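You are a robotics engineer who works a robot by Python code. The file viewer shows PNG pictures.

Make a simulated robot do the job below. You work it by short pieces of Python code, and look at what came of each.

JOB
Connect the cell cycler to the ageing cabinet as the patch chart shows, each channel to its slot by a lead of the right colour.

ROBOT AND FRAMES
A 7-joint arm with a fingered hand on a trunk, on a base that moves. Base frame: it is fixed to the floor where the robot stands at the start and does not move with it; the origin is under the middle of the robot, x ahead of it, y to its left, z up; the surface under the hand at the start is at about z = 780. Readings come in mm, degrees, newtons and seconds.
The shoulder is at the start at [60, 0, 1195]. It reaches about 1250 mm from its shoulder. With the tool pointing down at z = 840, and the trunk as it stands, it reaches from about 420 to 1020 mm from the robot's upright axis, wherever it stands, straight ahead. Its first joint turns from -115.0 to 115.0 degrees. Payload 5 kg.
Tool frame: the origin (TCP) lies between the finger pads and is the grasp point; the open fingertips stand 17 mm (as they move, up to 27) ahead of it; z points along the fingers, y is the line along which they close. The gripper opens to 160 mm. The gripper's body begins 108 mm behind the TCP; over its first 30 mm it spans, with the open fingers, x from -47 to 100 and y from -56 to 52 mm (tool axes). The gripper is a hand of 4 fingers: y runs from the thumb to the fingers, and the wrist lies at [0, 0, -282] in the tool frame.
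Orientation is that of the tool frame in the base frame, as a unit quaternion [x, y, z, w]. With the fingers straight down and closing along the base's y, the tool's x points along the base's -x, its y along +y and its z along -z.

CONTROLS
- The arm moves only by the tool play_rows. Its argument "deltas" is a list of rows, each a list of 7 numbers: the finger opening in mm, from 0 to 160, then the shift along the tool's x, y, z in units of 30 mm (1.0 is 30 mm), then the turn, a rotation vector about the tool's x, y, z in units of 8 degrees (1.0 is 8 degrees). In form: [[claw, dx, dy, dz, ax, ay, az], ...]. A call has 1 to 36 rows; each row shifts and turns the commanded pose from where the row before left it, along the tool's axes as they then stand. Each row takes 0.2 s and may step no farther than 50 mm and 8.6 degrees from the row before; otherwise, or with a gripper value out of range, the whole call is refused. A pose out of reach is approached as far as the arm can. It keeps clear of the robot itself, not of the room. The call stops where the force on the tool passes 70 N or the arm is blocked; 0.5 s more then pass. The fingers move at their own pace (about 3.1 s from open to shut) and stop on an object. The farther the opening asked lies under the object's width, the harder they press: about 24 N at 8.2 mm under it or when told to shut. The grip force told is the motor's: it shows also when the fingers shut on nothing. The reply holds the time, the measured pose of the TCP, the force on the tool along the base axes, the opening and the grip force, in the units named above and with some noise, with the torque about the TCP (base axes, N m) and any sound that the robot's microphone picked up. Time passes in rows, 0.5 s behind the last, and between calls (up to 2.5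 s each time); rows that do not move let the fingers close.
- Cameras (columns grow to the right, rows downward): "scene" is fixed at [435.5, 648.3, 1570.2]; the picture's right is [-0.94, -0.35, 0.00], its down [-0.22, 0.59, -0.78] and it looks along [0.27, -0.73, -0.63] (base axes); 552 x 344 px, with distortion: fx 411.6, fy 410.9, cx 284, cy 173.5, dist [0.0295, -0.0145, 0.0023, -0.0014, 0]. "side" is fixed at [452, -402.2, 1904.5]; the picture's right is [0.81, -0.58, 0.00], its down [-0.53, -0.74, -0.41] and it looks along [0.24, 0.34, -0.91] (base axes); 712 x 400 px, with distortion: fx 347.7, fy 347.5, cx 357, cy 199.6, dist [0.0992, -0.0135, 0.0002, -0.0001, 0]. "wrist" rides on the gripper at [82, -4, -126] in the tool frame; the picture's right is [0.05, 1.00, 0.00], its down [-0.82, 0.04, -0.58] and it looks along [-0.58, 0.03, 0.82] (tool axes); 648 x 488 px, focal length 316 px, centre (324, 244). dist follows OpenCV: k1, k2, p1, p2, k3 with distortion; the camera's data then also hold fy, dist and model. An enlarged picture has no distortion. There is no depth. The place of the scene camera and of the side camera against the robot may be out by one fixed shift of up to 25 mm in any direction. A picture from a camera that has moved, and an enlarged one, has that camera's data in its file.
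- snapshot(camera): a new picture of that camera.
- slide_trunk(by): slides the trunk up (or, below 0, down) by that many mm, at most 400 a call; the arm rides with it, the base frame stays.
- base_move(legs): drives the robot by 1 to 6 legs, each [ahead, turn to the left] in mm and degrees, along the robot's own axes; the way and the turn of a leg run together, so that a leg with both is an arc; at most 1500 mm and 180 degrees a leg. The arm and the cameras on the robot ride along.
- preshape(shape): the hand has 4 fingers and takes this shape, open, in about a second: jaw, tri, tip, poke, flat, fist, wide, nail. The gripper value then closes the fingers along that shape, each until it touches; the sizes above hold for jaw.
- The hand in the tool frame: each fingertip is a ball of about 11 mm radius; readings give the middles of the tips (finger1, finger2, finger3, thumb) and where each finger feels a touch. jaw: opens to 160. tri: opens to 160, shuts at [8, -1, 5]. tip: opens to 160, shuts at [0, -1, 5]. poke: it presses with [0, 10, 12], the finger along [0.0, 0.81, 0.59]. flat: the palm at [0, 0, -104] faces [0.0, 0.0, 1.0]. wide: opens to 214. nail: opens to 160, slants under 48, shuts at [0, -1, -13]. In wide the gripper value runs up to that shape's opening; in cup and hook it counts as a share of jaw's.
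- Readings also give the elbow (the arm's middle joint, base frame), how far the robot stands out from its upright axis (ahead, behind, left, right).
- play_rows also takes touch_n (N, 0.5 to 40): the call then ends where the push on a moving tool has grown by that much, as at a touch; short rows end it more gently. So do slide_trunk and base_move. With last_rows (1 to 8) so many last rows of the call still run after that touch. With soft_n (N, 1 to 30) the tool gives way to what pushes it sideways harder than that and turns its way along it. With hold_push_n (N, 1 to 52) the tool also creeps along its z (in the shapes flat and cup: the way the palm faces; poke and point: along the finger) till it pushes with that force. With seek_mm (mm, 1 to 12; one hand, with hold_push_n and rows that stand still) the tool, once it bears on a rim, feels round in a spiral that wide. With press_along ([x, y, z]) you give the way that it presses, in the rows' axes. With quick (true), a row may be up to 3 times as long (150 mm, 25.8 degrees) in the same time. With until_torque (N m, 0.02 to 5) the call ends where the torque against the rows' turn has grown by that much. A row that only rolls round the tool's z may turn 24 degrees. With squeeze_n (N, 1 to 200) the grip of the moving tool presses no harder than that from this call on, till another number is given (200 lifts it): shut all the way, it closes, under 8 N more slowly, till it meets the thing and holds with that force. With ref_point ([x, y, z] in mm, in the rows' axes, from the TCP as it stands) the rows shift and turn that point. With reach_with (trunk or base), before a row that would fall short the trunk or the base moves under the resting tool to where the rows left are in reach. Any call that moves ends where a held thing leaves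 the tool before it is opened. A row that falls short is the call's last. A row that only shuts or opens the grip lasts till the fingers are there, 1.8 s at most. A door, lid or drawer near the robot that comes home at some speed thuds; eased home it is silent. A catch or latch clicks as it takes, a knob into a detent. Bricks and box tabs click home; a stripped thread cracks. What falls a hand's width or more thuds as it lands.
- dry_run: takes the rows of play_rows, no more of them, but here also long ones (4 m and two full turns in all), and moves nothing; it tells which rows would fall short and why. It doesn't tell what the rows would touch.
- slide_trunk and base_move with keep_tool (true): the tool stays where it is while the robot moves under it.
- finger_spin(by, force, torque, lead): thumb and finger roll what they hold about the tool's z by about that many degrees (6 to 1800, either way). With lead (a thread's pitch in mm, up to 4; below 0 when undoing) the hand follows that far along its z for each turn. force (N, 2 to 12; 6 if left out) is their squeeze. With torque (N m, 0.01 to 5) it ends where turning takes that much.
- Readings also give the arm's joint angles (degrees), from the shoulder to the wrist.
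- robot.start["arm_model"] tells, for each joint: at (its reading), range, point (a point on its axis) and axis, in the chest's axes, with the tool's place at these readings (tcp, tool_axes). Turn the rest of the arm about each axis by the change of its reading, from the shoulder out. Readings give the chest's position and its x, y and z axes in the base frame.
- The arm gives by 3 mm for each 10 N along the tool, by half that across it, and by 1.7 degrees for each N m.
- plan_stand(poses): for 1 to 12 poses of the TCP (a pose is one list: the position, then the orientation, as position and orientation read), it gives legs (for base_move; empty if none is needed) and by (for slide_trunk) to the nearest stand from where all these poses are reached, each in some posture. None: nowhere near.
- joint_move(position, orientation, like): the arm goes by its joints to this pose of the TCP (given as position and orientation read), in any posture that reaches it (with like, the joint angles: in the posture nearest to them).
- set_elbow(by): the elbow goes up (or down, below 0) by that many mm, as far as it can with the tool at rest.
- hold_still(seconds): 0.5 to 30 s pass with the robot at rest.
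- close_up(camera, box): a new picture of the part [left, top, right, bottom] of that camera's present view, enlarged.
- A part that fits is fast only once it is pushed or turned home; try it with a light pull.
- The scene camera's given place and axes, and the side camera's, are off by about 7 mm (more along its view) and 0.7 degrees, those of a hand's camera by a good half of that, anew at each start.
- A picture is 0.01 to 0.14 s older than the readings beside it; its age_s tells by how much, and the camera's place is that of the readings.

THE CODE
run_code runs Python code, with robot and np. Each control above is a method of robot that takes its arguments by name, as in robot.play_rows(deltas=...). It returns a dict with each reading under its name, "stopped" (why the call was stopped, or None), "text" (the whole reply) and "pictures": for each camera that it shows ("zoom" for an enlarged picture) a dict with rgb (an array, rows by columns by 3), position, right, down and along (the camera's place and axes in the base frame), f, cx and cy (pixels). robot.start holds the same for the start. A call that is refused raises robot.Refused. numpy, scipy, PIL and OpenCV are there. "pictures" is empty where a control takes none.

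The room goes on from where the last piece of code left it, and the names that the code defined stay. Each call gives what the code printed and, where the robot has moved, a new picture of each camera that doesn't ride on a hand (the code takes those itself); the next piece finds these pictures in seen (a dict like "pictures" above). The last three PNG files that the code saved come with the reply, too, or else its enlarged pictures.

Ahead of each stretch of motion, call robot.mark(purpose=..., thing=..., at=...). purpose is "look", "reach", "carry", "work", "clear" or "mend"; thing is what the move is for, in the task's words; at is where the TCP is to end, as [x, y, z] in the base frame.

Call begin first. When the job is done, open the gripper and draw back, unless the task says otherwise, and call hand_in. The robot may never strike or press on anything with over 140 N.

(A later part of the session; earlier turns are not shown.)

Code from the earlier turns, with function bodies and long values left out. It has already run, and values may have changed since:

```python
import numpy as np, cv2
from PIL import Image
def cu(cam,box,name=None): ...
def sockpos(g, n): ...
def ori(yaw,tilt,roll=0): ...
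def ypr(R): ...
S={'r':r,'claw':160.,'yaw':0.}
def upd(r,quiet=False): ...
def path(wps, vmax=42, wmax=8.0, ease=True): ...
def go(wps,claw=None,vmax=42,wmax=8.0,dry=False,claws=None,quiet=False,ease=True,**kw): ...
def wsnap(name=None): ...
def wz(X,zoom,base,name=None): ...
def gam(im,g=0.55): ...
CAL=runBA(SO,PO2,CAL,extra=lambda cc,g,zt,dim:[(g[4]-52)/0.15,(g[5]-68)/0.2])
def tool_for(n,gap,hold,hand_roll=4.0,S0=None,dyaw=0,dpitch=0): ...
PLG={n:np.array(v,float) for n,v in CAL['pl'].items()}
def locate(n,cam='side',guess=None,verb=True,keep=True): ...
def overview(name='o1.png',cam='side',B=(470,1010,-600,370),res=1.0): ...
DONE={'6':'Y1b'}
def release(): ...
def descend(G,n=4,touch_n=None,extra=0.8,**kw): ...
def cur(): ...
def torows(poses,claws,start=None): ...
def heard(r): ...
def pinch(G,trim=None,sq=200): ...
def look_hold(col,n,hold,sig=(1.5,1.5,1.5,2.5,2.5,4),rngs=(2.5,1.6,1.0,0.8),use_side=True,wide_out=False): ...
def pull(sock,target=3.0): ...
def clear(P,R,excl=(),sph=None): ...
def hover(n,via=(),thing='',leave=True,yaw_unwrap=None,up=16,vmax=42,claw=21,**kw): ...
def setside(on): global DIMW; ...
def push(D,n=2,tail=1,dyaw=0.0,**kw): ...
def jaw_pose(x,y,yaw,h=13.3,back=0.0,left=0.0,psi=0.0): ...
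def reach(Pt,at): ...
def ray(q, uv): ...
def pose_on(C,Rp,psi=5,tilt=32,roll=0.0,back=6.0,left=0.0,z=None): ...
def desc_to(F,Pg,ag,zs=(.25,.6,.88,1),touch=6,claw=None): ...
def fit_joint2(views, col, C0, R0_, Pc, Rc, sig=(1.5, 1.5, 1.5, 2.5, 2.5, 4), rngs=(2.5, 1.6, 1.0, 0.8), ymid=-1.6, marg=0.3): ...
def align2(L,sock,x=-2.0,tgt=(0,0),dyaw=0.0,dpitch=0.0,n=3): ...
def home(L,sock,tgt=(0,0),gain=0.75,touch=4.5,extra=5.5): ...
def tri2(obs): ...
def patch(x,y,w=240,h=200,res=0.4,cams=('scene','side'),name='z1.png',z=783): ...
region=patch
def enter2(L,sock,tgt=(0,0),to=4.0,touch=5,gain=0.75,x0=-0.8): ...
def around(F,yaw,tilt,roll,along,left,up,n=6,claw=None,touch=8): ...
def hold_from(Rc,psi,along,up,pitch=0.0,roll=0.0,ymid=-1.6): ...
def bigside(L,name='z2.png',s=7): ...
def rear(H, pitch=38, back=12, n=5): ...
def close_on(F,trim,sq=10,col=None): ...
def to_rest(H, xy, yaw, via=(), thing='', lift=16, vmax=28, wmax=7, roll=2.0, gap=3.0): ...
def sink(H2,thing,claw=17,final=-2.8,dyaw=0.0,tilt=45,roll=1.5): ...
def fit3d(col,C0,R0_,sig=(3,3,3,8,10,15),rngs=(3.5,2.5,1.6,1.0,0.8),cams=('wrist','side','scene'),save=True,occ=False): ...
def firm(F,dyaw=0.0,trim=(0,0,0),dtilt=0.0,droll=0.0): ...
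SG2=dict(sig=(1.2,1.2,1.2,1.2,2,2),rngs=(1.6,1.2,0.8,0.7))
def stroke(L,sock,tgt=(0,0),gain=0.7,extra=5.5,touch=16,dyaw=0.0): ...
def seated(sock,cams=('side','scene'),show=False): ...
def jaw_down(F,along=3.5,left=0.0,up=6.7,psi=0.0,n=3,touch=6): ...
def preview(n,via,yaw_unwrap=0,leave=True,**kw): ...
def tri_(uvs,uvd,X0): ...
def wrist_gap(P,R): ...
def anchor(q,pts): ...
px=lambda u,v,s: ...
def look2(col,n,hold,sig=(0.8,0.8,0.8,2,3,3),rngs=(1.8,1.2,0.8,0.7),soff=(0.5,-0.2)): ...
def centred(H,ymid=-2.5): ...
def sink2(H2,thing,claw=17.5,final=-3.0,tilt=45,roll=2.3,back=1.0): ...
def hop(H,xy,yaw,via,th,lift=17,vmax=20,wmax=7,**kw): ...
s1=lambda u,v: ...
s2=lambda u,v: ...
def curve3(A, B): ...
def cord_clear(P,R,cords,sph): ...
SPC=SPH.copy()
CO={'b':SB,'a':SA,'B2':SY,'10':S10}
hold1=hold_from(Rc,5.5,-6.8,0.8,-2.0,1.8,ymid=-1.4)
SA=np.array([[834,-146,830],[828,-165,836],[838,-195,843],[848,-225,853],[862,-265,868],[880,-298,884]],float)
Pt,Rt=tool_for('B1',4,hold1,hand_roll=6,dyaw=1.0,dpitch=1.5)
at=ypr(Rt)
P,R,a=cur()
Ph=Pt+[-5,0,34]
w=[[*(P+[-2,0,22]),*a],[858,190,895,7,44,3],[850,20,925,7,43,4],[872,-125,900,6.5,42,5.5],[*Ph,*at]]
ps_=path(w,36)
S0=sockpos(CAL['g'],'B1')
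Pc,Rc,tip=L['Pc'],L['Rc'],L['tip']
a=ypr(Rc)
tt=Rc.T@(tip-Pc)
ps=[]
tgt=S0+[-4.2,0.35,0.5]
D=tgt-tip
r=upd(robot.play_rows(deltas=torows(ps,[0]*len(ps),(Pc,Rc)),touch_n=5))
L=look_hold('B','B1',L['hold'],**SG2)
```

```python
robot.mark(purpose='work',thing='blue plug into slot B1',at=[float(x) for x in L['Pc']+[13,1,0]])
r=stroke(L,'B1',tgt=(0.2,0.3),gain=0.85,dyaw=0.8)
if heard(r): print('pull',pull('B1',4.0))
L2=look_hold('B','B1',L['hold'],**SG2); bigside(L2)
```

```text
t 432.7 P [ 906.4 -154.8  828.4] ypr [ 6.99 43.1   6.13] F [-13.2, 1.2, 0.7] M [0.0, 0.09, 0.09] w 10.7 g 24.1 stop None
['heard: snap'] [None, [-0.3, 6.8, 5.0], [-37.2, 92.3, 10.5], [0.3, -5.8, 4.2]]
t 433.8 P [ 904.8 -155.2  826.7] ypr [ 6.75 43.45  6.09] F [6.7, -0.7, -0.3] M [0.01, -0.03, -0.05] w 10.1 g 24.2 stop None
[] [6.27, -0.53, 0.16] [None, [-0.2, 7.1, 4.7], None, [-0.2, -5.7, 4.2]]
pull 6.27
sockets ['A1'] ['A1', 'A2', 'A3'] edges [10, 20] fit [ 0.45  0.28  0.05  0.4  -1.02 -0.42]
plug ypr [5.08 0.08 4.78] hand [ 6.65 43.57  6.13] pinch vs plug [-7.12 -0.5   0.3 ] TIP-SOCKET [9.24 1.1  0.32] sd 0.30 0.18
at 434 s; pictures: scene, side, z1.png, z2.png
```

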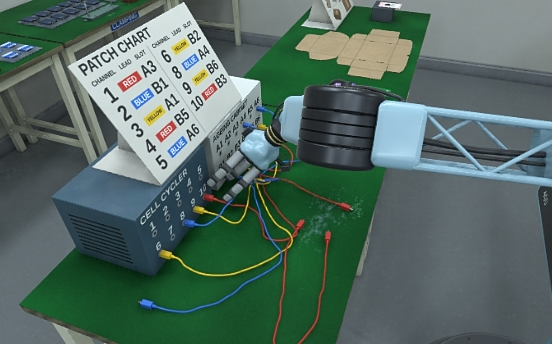

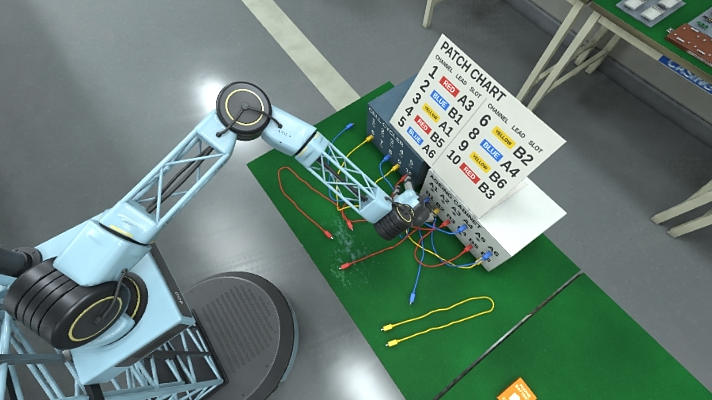

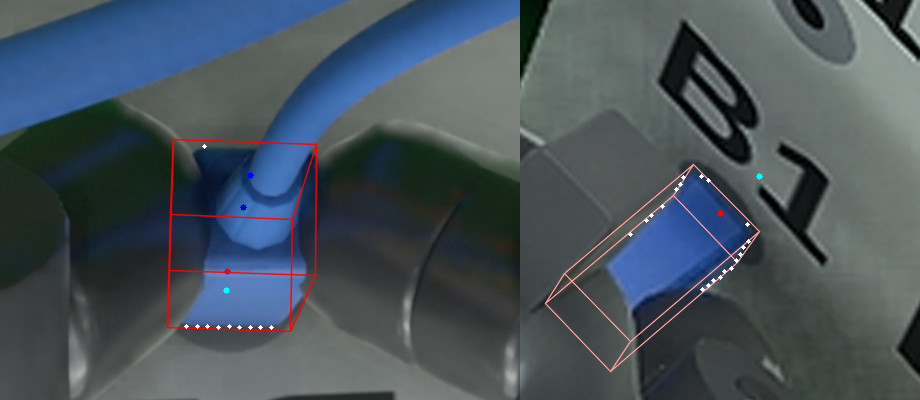

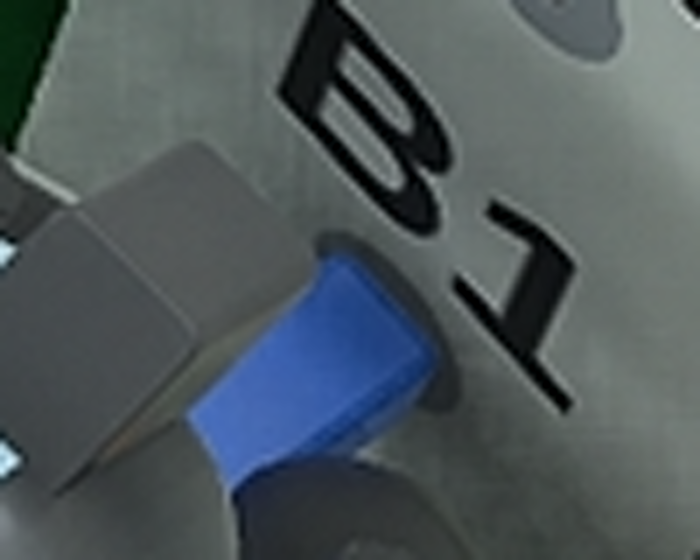

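```python
release(); DONE['B1']='Bl1b'; PLG.pop('Bl1b')
for n in ['R3a','R1a','R1b','Bl3b']: locate(n,cam='scene')
for n in ['R1a','R1b','Y3a','Y3b']: locate(n)
im=overview('o1.png','side'); im=overview('o2.png','scene'); region(650,-20,w=300,h=260,name='z1.png')
```

```text
t 435.5 P [ 904.9 -154.2  825.7] ypr [ 6.65 43.45  6.13] F [0.0, 1.6, 0.8] M [-0.05, -0.01, -0.09] w 21.2 g 0.1 stop None
R3a scene [ 565.11 -171.52  169.12] moved [ 0.04  0.32 -0.05] n 58 res 0.09
R1a scene [659.42 -65.36 -97.43] moved [ 0.03 -0.16 -0.16] n 53 res 0.19
R1b scene [579.85 -49.36 -78.64] moved [ 0.04 -0.16 -0.2 ] n 51 res 0.07
Bl3b not found
R1a side [659.49 -64.89 -97.63] moved [ 0.07  0.47 -0.21] n 52 res 0.13
R1b side [579.9  -49.52 -79.16] moved [ 0.05 -0.17 -0.51] n 54 res 0.18
Y3a side [ 563.84 -400.05  162.09] moved [ 0.18 -0.24  0.64] n 54 res 0.14
Y3b side [ 550.01 -441.86  161.8 ] moved [ 0.18 -0.18 -0.01] n 54 res 0.13
at 436 s; pictures: scene, side, o1.png, o2.png, z1.png
```

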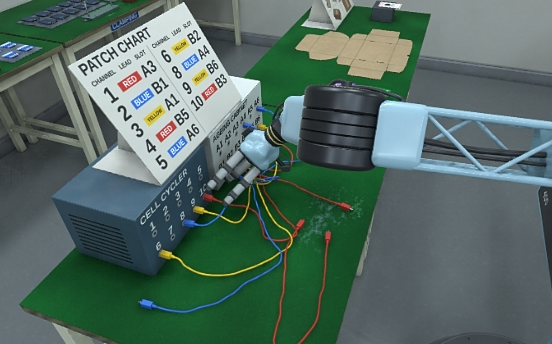

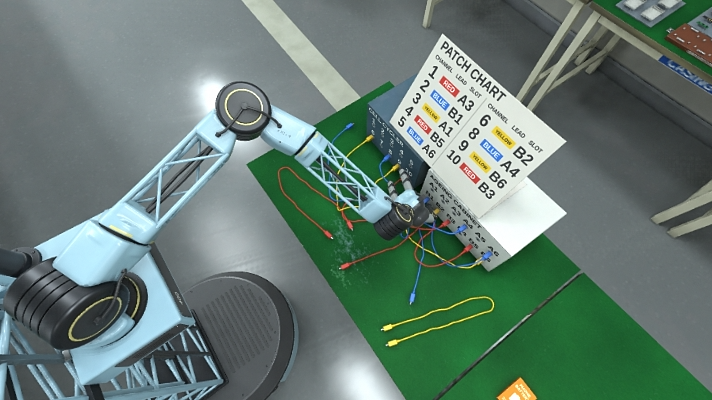

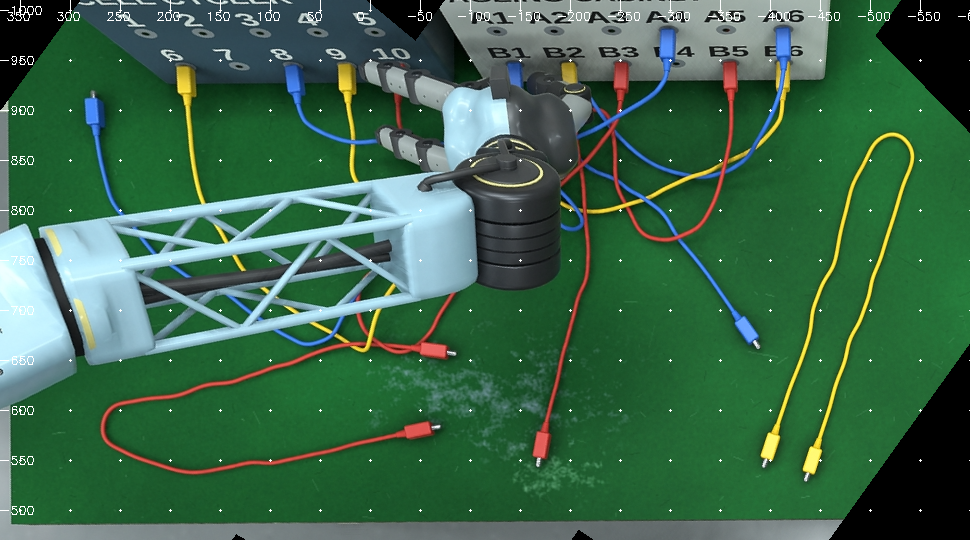

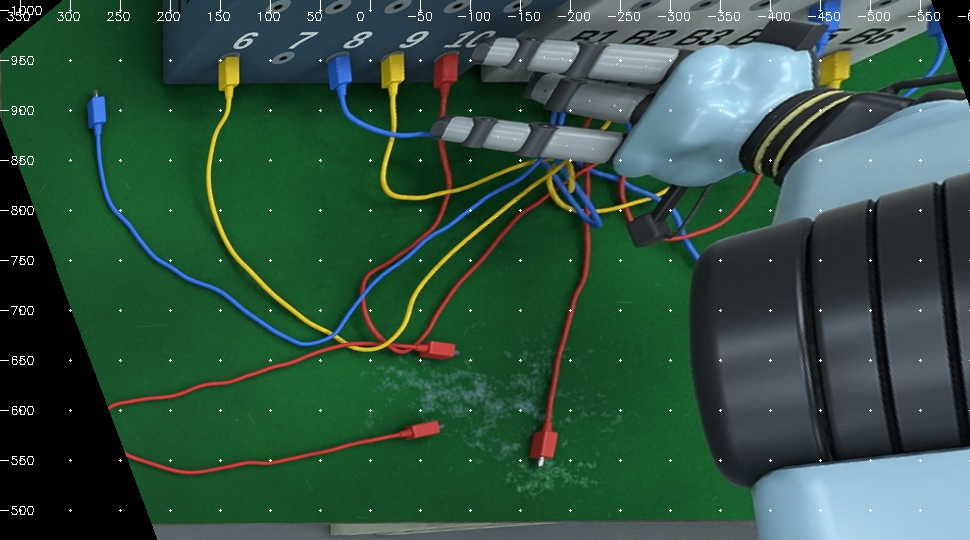

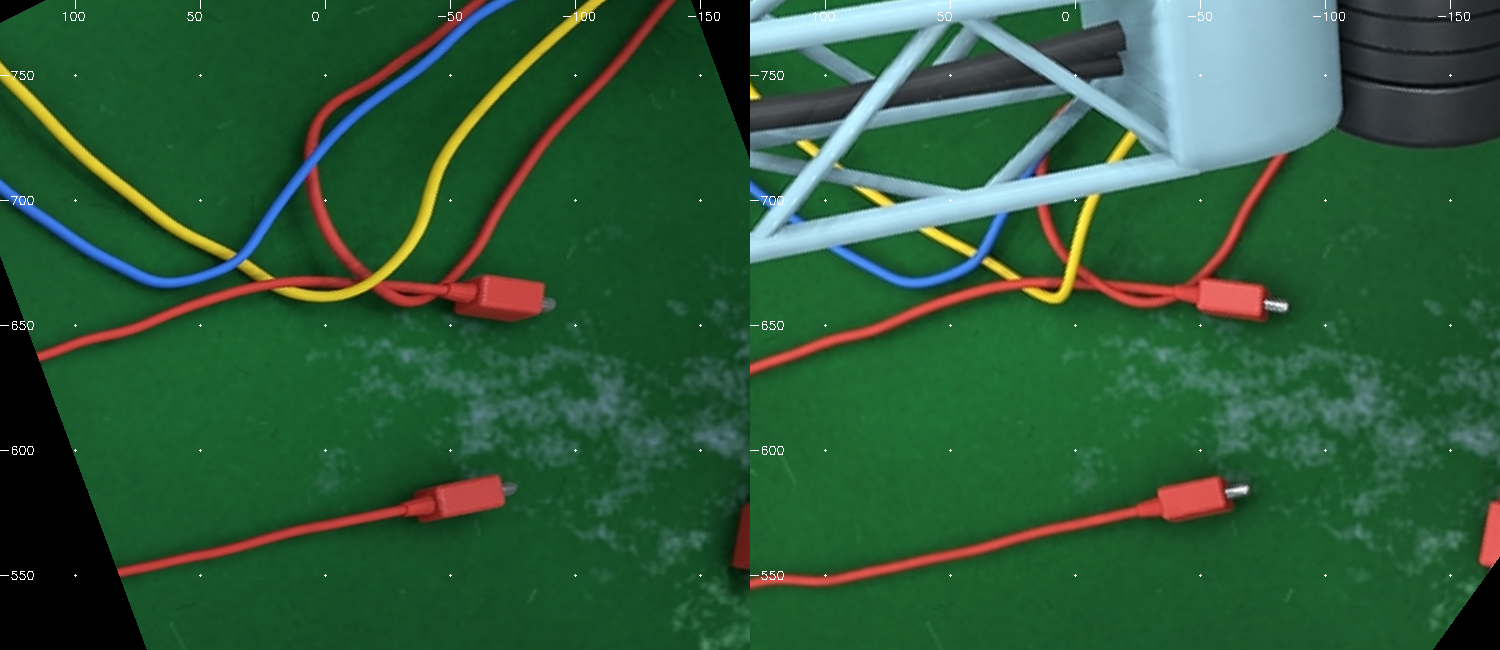

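```python
P,R,a=cur(); kw=dict(psi=3,tilt=39,left=1.5,back=-0.5,roll=-0.5)
via=[[*(P+[-14,0,40]),*a],[815,-130,905,-12,42,3],[715,-85,890,-68,40,0.5]]
print(preview('R1a',via,leave=False,**kw))
G=hover('R1a',via,'red lead, plug for slot A3',leave=False,claw=19.5,**kw)
Image.fromarray(np.hstack([seated(s) for s in ('B1','A4','8','10','B2')])).save('z2.png')
wp=wsnap(); Image.fromarray(gam(wz(G['C'],2,wp)['rgb'],.7)).save('z3.png')
```

```text
((49.1, 'cycler', 7), 17)
rows 17 least clearance (36.7, 'R1b', 1) at grasp [(26.0, 'R1b', 1), (96.0, '10', 8), (104.4, '10', 8)]
t 439.6 P [661.6 -61.6 817.5] ypr [-94.68  39.31  -0.82] F [0.0, 0.2, -0.8] M [-0.03, 0.01, 0.0] w 19.9 g 0.0 stop None
pinch vs plug centre (along, left, up) [ 0.64  0.78 27.07] ball height 33.4 psi 2.5 tilt, roll [39.48 -0.78] n 44 C [658.69 -65.01 786.89]
B1 face-socket [-0.51 -0.07  0.2 ] ypr [ 2.46 -0.02  5.63] edges [53, 55]
A4 face-socket [-0.97  0.36 -0.13] ypr [-2.46 -1.3  -0.31] edges [53, 57]
8 face-socket [-1.27 -0.51  0.05] ypr [ 6.73 -0.32  1.25] edges [56, 58]
10 face-socket [-0.86  0.35  0.24] ypr [-2.96  0.8  -4.1 ] edges [56, 54]
B2 face-socket [-0.42 -0.08 -0.2 ] ypr [ 1.59 -1.23  3.05] edges [52, 55]
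at 440 s; pictures: scene, side, z1.png, z2.png, z3.png
```

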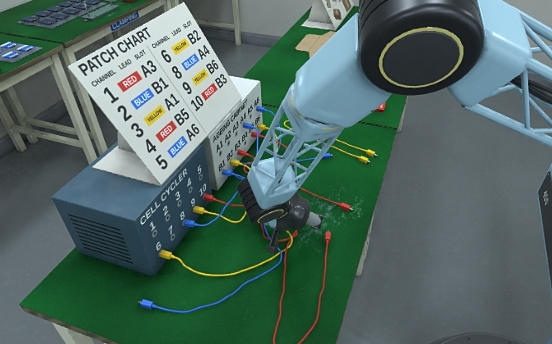

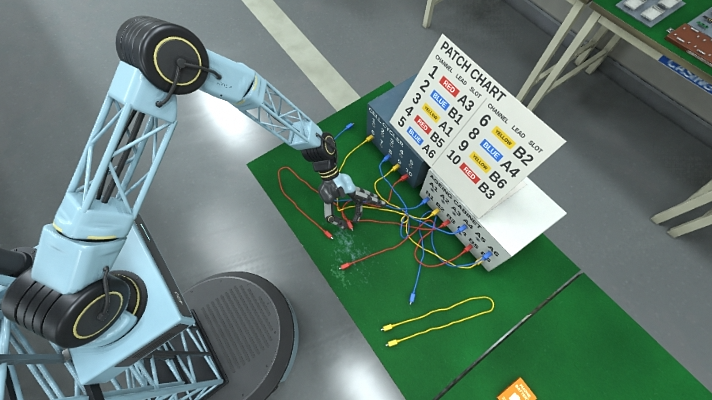

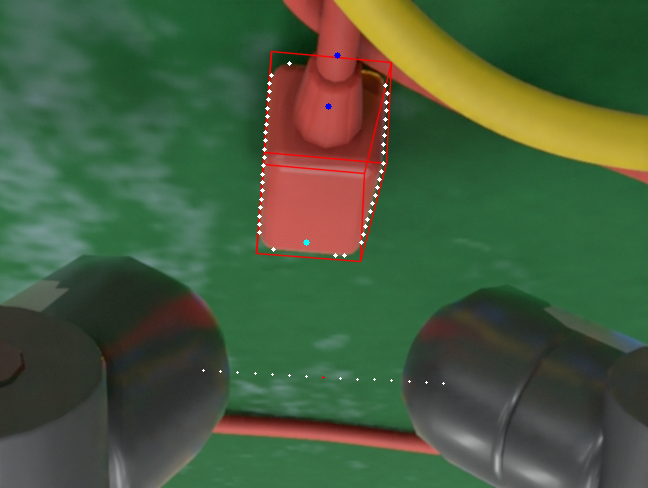

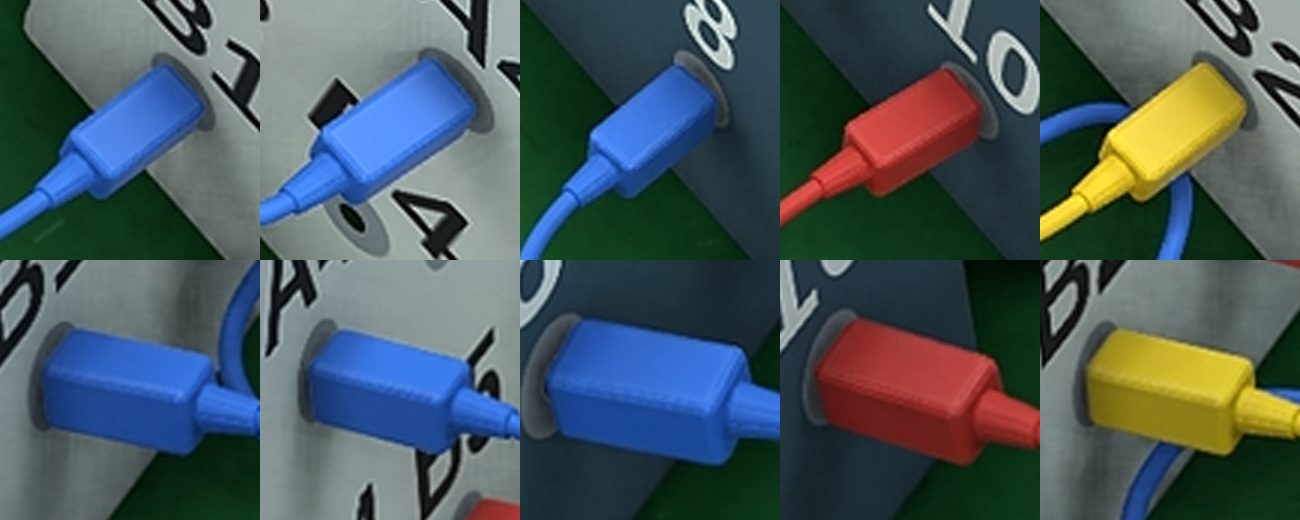

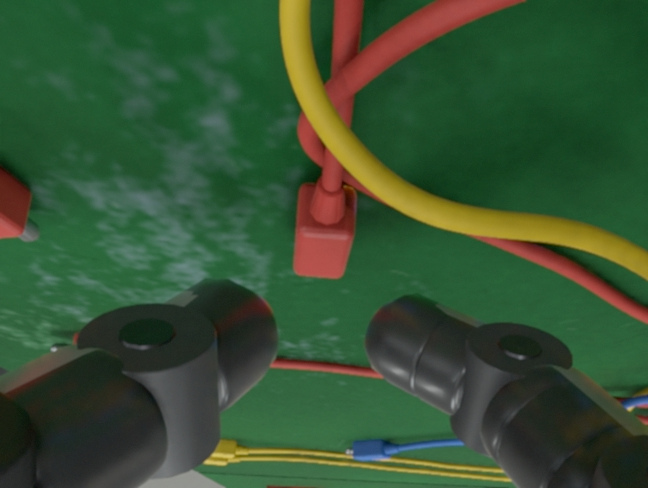

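```python
G=descend(G,n=4,extra=1.2,left=1.5,back=0.5)
```

```text
t 440.9 P [660.8 -61.6 798. ] ypr [-94.09  38.71  -0.63] F [-0.4, -0.7, 4.8] M [-0.03, 0.07, 0.01] w 20.4 g 0.1 stop None
shift [  0.74   1.1  -19.89] touch [None, None, None, [8.0, -24.7, 19.5]]
pinch vs plug centre (along, left, up) [-0.12 -0.48  7.76] ball height 14.1 psi 2.8 tilt, roll [38.77 -0.74] n 35 C [660.28 -65.83 785.68]
at 441 s; pictures: scene, side, z1.png
```

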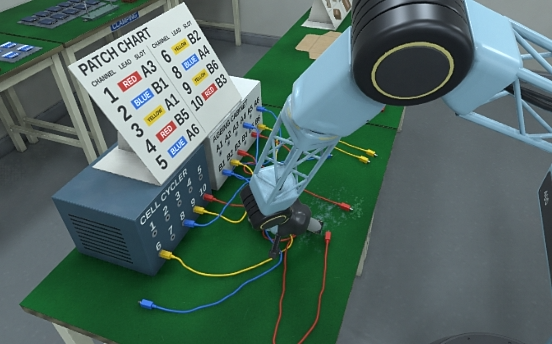

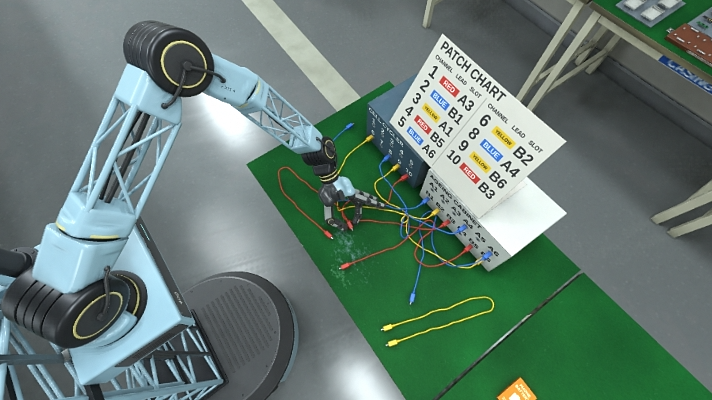

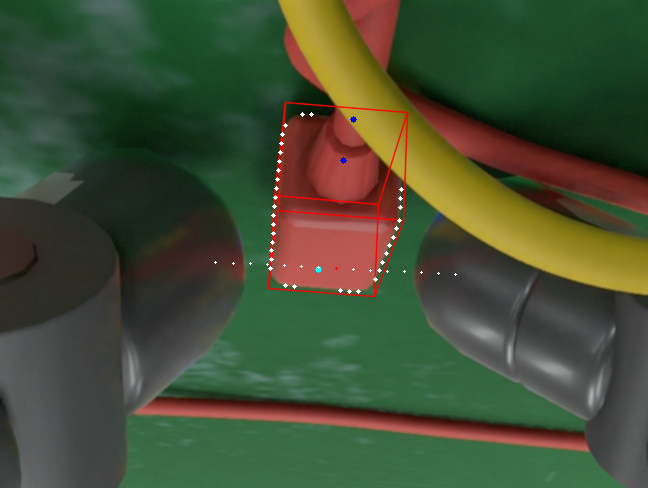

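```python
H=pinch(G,(-2.2,2.2,0),sq=10)
```

```text
t 442.7 P [665.  -57.9 798.5] ypr [-94.08  38.6   -0.37] F [0.6, -0.3, 5.5] M [-0.01, -0.28, 0.01] w 8.0 g 10.0 stop None
[[30.5, 119.6, -11.6], [0.0, 11.0, 6.0], [-29.7, 110.7, -5.0], [-0.2, -19.4, 3.9]] [[36.3, 120.6, -4.0], [1.3, 3.4, 6.5], None, [3.6, -12.4, 10.3]]
held: pinch vs plug [-2.39  3.46  7.77] plug ypr [-99.78   0.58   8.39] psi 5.8 edge offsets thumb/finger 2.43 0.41 n 15
at 443 s; pictures: scene, side, z1.png
```

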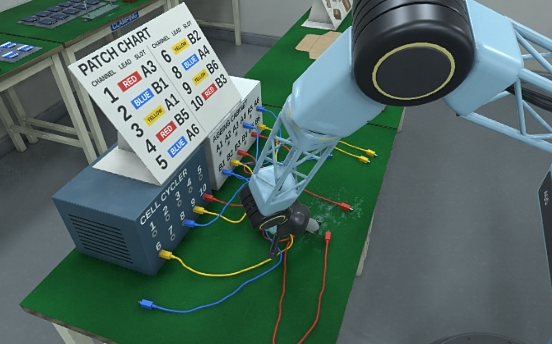

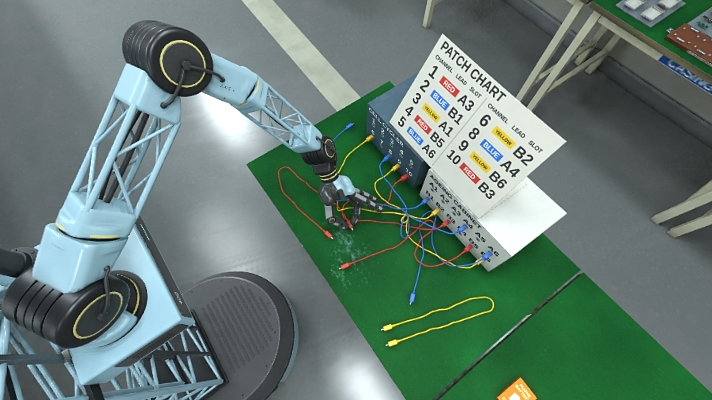

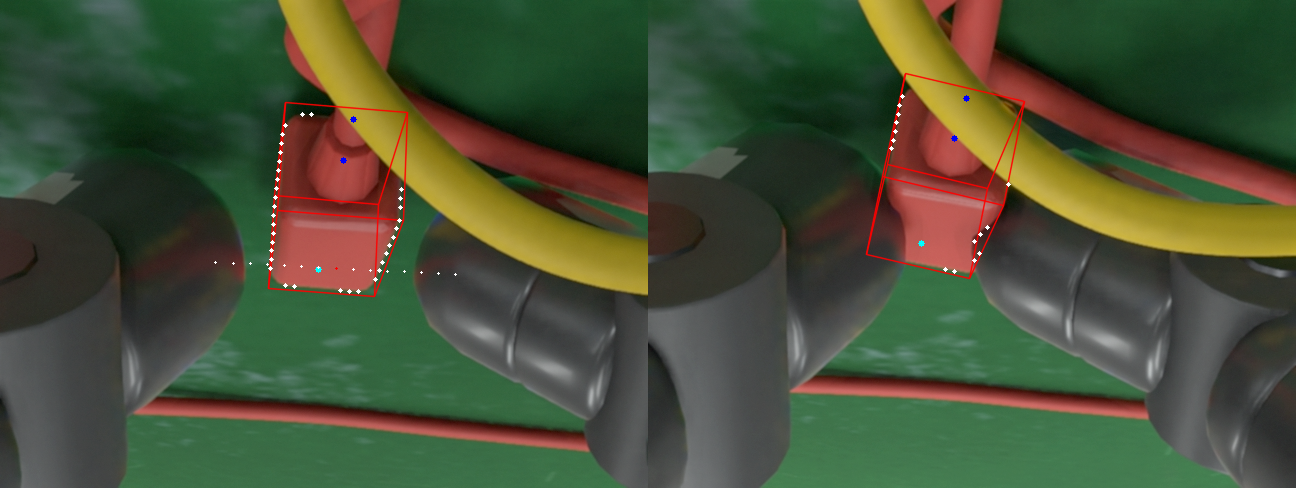

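```python
th='red lead, plug for slot A3'
H2,F=hop(H,[562.6,-170.8],-127,[[628,-108,822,-110,39,2]],th,lift=15,vmax=17,wmax=5,back=3.0,final=-2.2,claw=18.5)
```

```text
t 446.0 P [ 566.5 -171.6  813.9] ypr [-120.44   39.26    1.85] F [11.4, 3.2, -0.5] M [0.03, 0.23, 0.54] w 7.6 g 9.9 stop None
13 [ 563.97 -171.56  814.14] [[29.7, 121.7, -12.2], [-0.2, 12.0, 6.4], [-30.8, 97.5, 3.3], [0.3, -17.8, 3.7]] [None, [0.8, 4.5, 6.0], None, [0.5, -7.7, 7.6]]
held: pinch vs plug [-2.52  1.22  8.13] plug ypr [-126.19    0.75    7.39] psi 6.0 edge offsets thumb/finger 2.42 1.13 n 15
pinch point [ 564.71 -172.29  801.67] error [ 2.11 -1.49]
error [-2.47  0.07] height over rest 1.6817584612384735
t 446.7 P [ 563.2 -170.8  813.3] ypr [-120.41   39.32    1.94] F [10.0, 2.2, -0.5] M [0.01, 0.18, 0.48] w 7.6 g 10.6 stop None
error [ 0.82 -0.71] height over rest 1.0830059840175181
t 448.0 P [ 564.4 -170.1  806.9] ypr [-121.06   44.79    2.66] F [7.8, 1.5, -0.4] M [-0.05, 0.15, 0.32] w 20.4 g 0.1 stop None
[[30.5, 128.3, -18.3], [0.1, 20.1, 5.8], [-29.6, 124.4, -14.8], [-0.4, -21.7, 4.5]] None
C [ 560.51 -171.74  798.49] ypr [-154.62   -3.31    4.82] edges [30] fit [ -3.47  -0.7   -0.94 -28.44  -3.31   4.82]
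pinch vs plug [ 0.55 -0.91  3.22] psi 33.6
at 448 s; pictures: scene, side, z2.png, z1.png
```

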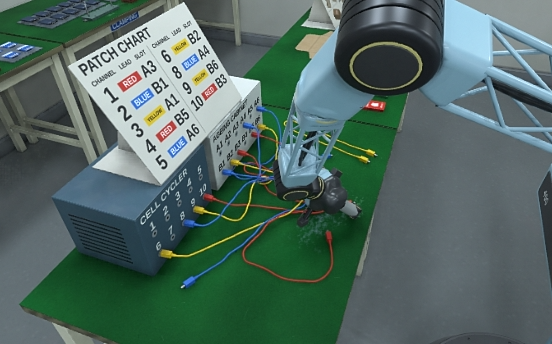

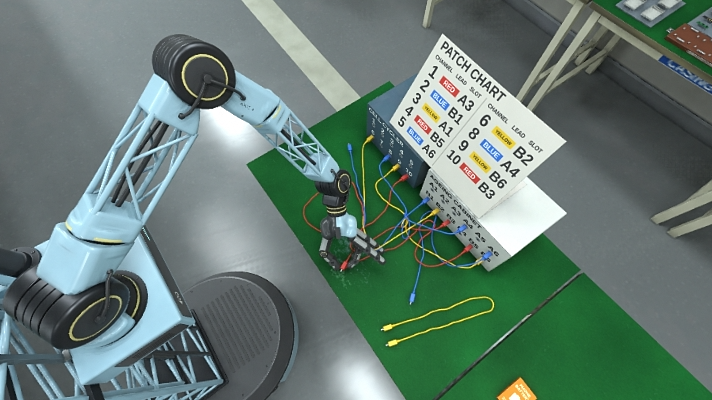

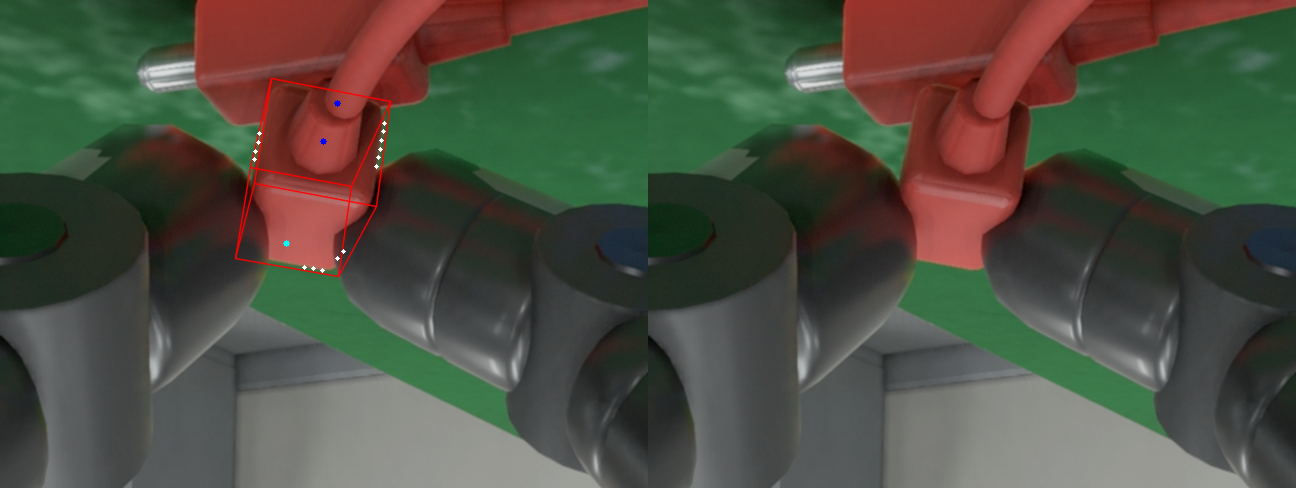

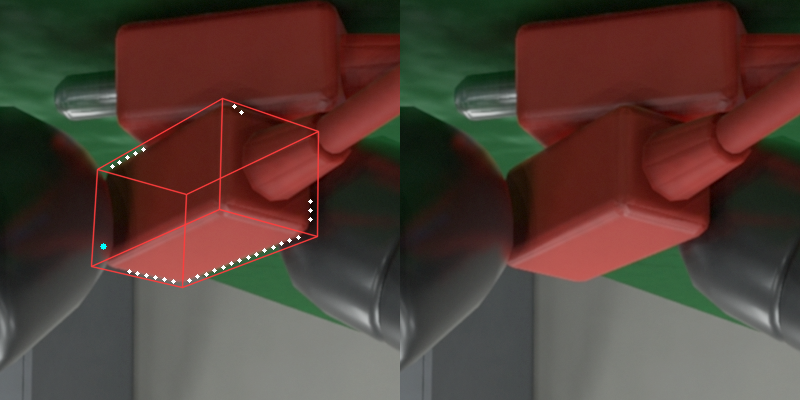

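```python
p1=cu('scene',[200,150,370,256]); p2=cu('side',[300,170,450,290])
Image.fromarray(cv2.resize(gam(p1['rgb'],.8),None,fx=2.5,fy=2.5,interpolation=cv2.INTER_CUBIC)).save('z1.png'); Image.fromarray(cv2.resize(gam(p2['rgb'],.8),None,fx=2,fy=2,interpolation=cv2.INTER_CUBIC)).save('z2.png')
wp=wsnap(); Image.fromarray(cv2.resize(gam(wp['rgb'],.6),None,fx=1.8,fy=1.8,interpolation=cv2.INTER_CUBIC)).save('z3.png'); print(S['r']['text'])
```

```text
clock: 448.0
position: [564.4, -170.1, 806.9]
orientation: [0.809, 0.447, -0.321, 0.206]
ft_force: [7.8, 1.5, -0.4]
ft_torque: [-0.05, 0.15, 0.32]
grip_width: 20.4
grasp_force: 0.1
shape: tip
fingertips: [[30.5, 128.3, -18.3], [0.1, 20.1, 5.8], [-29.6, 124.4, -14.8], [-0.4, -21.7, 4.5]]
joint angles: [-23.8, 60.7, -28.5, 109.5, -19.5, 40.7, 53.1]
elbow: [484.2, 166.0, 1408.8]
joints allow a turn about the tool's z of: [180.0, -260.0]
trunk travel left (down, up): [-549.0, 441.0]
robot x, y, heading: [3.1, -1.0, -0.1]
stands out: [723.0, 310.0, 350.0, 350.0]
chest position: [-0.3, 0.3, 1195.5]
chest axes: [[1.0, -0.0001, -0.0004], [0.0001, 1.0, 0.0], [0.0004, 0.0, 1.0]]
at 448 s; pictures: z1.png, z2.png, z3.png
```

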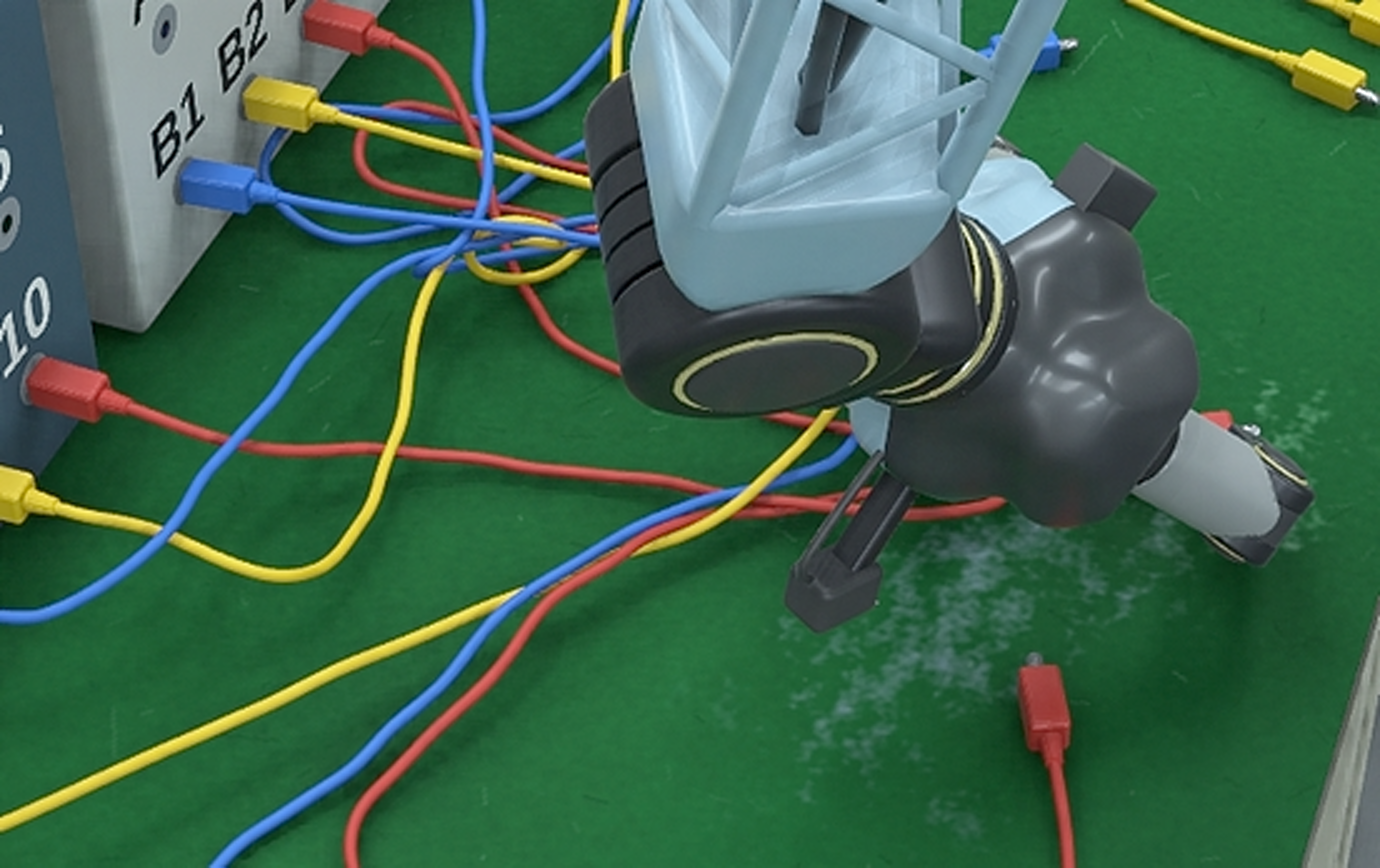

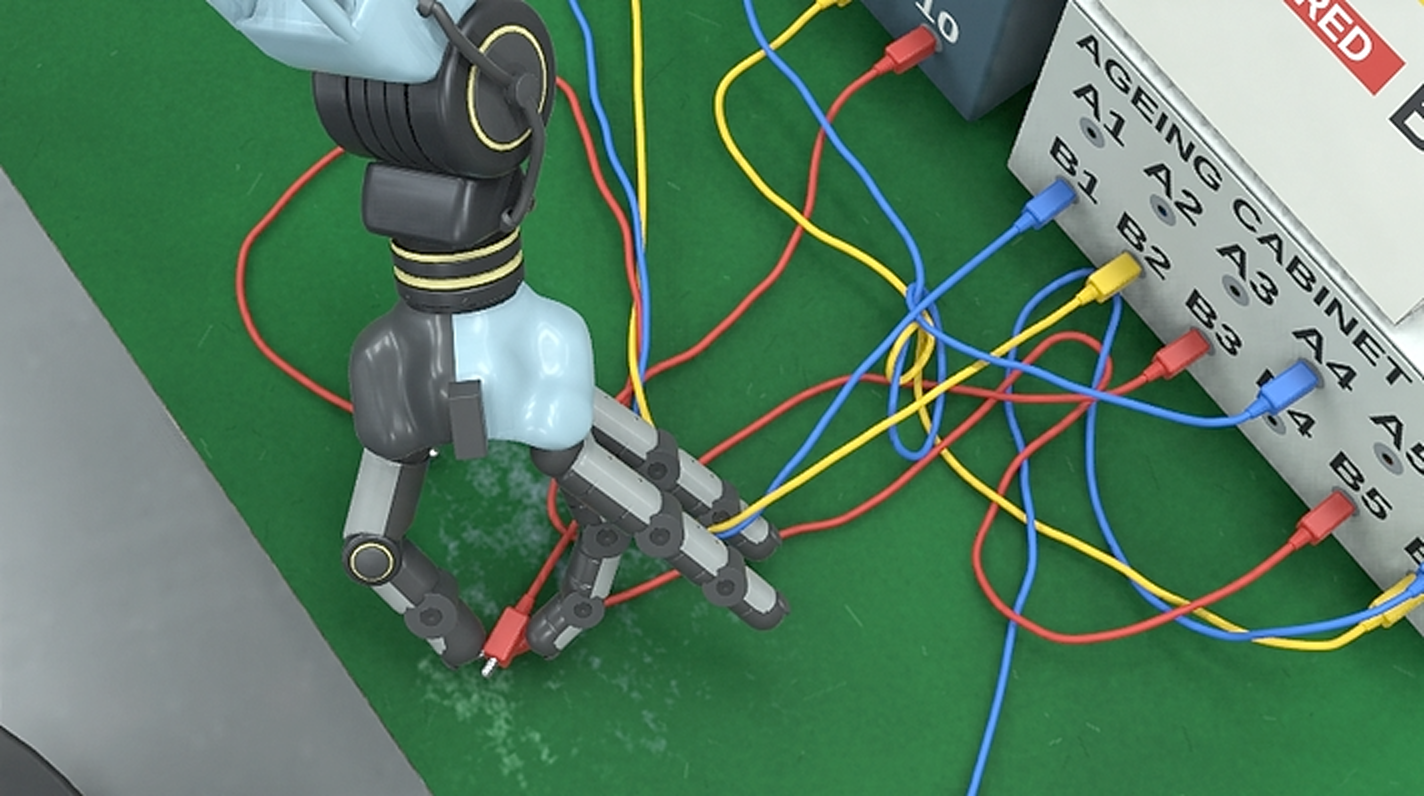

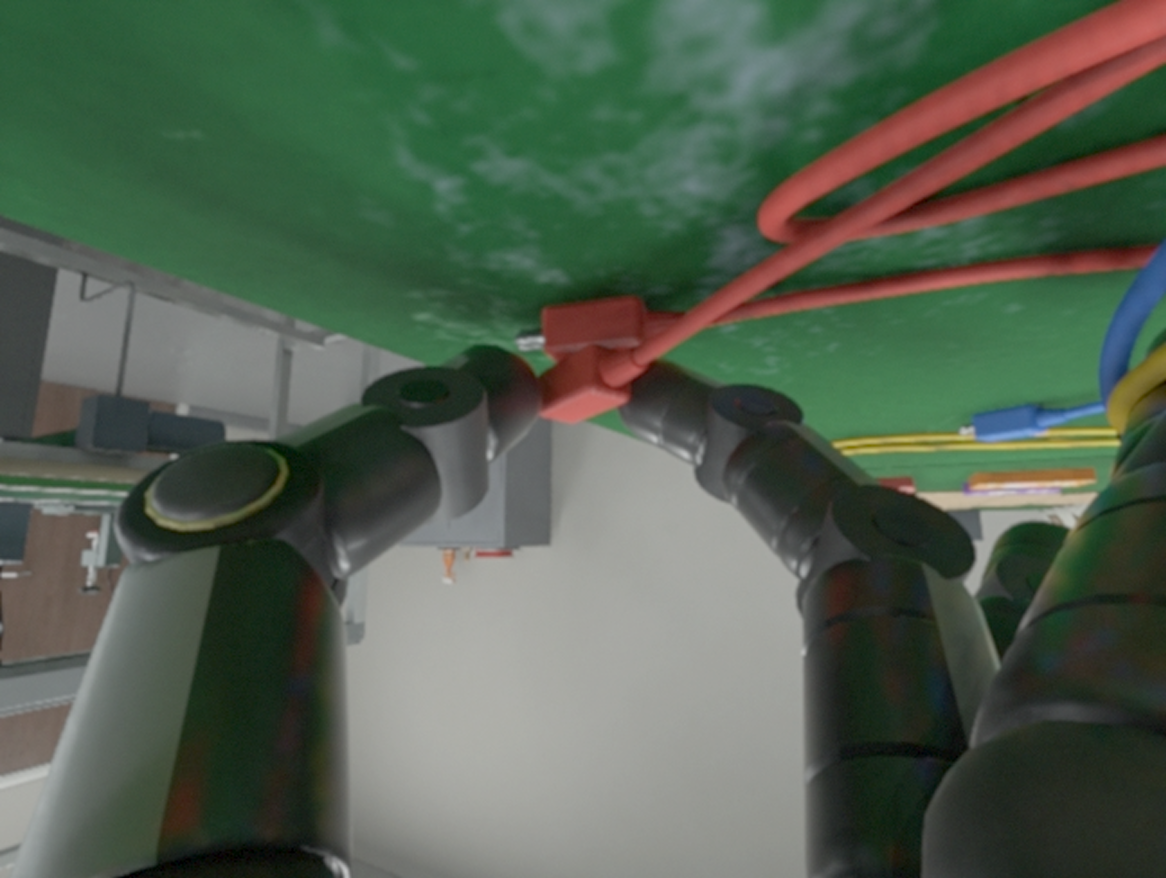

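```python
P,R,a=cur()
w=[[*(P+[2,3,17]),*a],[*(P+[38,52,58]),a[0]+4,32,3],[*(P+[46,66,88]),a[0]+4,24,3]]
print(go(w,dry=True,vmax=18,wmax=5))
robot.mark(purpose='mend',thing='yellow and blue cords caught on an idle finger',at=[float(x) for x in w[-1][:3]])
r=go(w,claw=24,vmax=18,wmax=5); print(r['fingertips'],r.get('touch'))
p1=cu('scene',[200,150,370,256]); p2=cu('side',[300,170,450,290])
Image.fromarray(cv2.resize(gam(p1['rgb'],.8),None,fx=2.5,fy=2.5,interpolation=cv2.INTER_CUBIC)).save('z1.png'); Image.fromarray(cv2.resize(gam(p2['rgb'],.8),None,fx=2,fy=2,interpolation=cv2.INTER_CUBIC)).save('z2.png')
Image.fromarray(np.hstack([seated(s) for s in ('6','B2','B1','8','A4','10','B3')])).save('z3.png')
```

```text
('every row is in reach\nfingertips at the last pose, as now bent (base frame): [[736.0, -130.0, 906.0], [625.0, -114.0, 892.0], [708.0, -178.0, 928.0], [588.0, -94.0, 891.0]]', 9)
t 450.6 P [ 607.9 -101.1  895.4] ypr [-117.2    24.13    2.77] F [1.1, -0.5, -0.6] M [0.0, 0.04, 0.0] w 24.7 g 0.1 stop None
[[30.1, 124.2, -13.8], [-0.6, 23.6, 5.7], [-29.8, 125.3, -14.6], [-0.3, -24.3, 3.7]] None
6 face-socket [-1.27 -0.44 -0.15] ypr [ 6.54 -0.94  7.2 ] edges [55, 57]
B2 face-socket [-0.78  0.23  0.2 ] ypr [-1.01  2.2   3.39] edges [54, 57]
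B1 face-socket [-0.64 -0.09  0.35] ypr [3.36 1.91 5.68] edges [54, 55]
8 face-socket [-1.31 -0.48  0.17] ypr [ 5.86 -0.56  0.03] edges [55, 56]
A4 face-socket [-0.94  0.29 -0.08] ypr [-2.54 -1.36 -0.22] edges [53, 57]
10 face-socket [-0.91  0.26  0.2 ] ypr [-1.85  0.48 -4.19] edges [56, 56]
B3 face-socket [-0.32  0.32  0.02] ypr [-2.52 -0.73  3.33] edges [52, 57]
at 451 s; pictures: scene, side, z1.png, z2.png, z3.png
```

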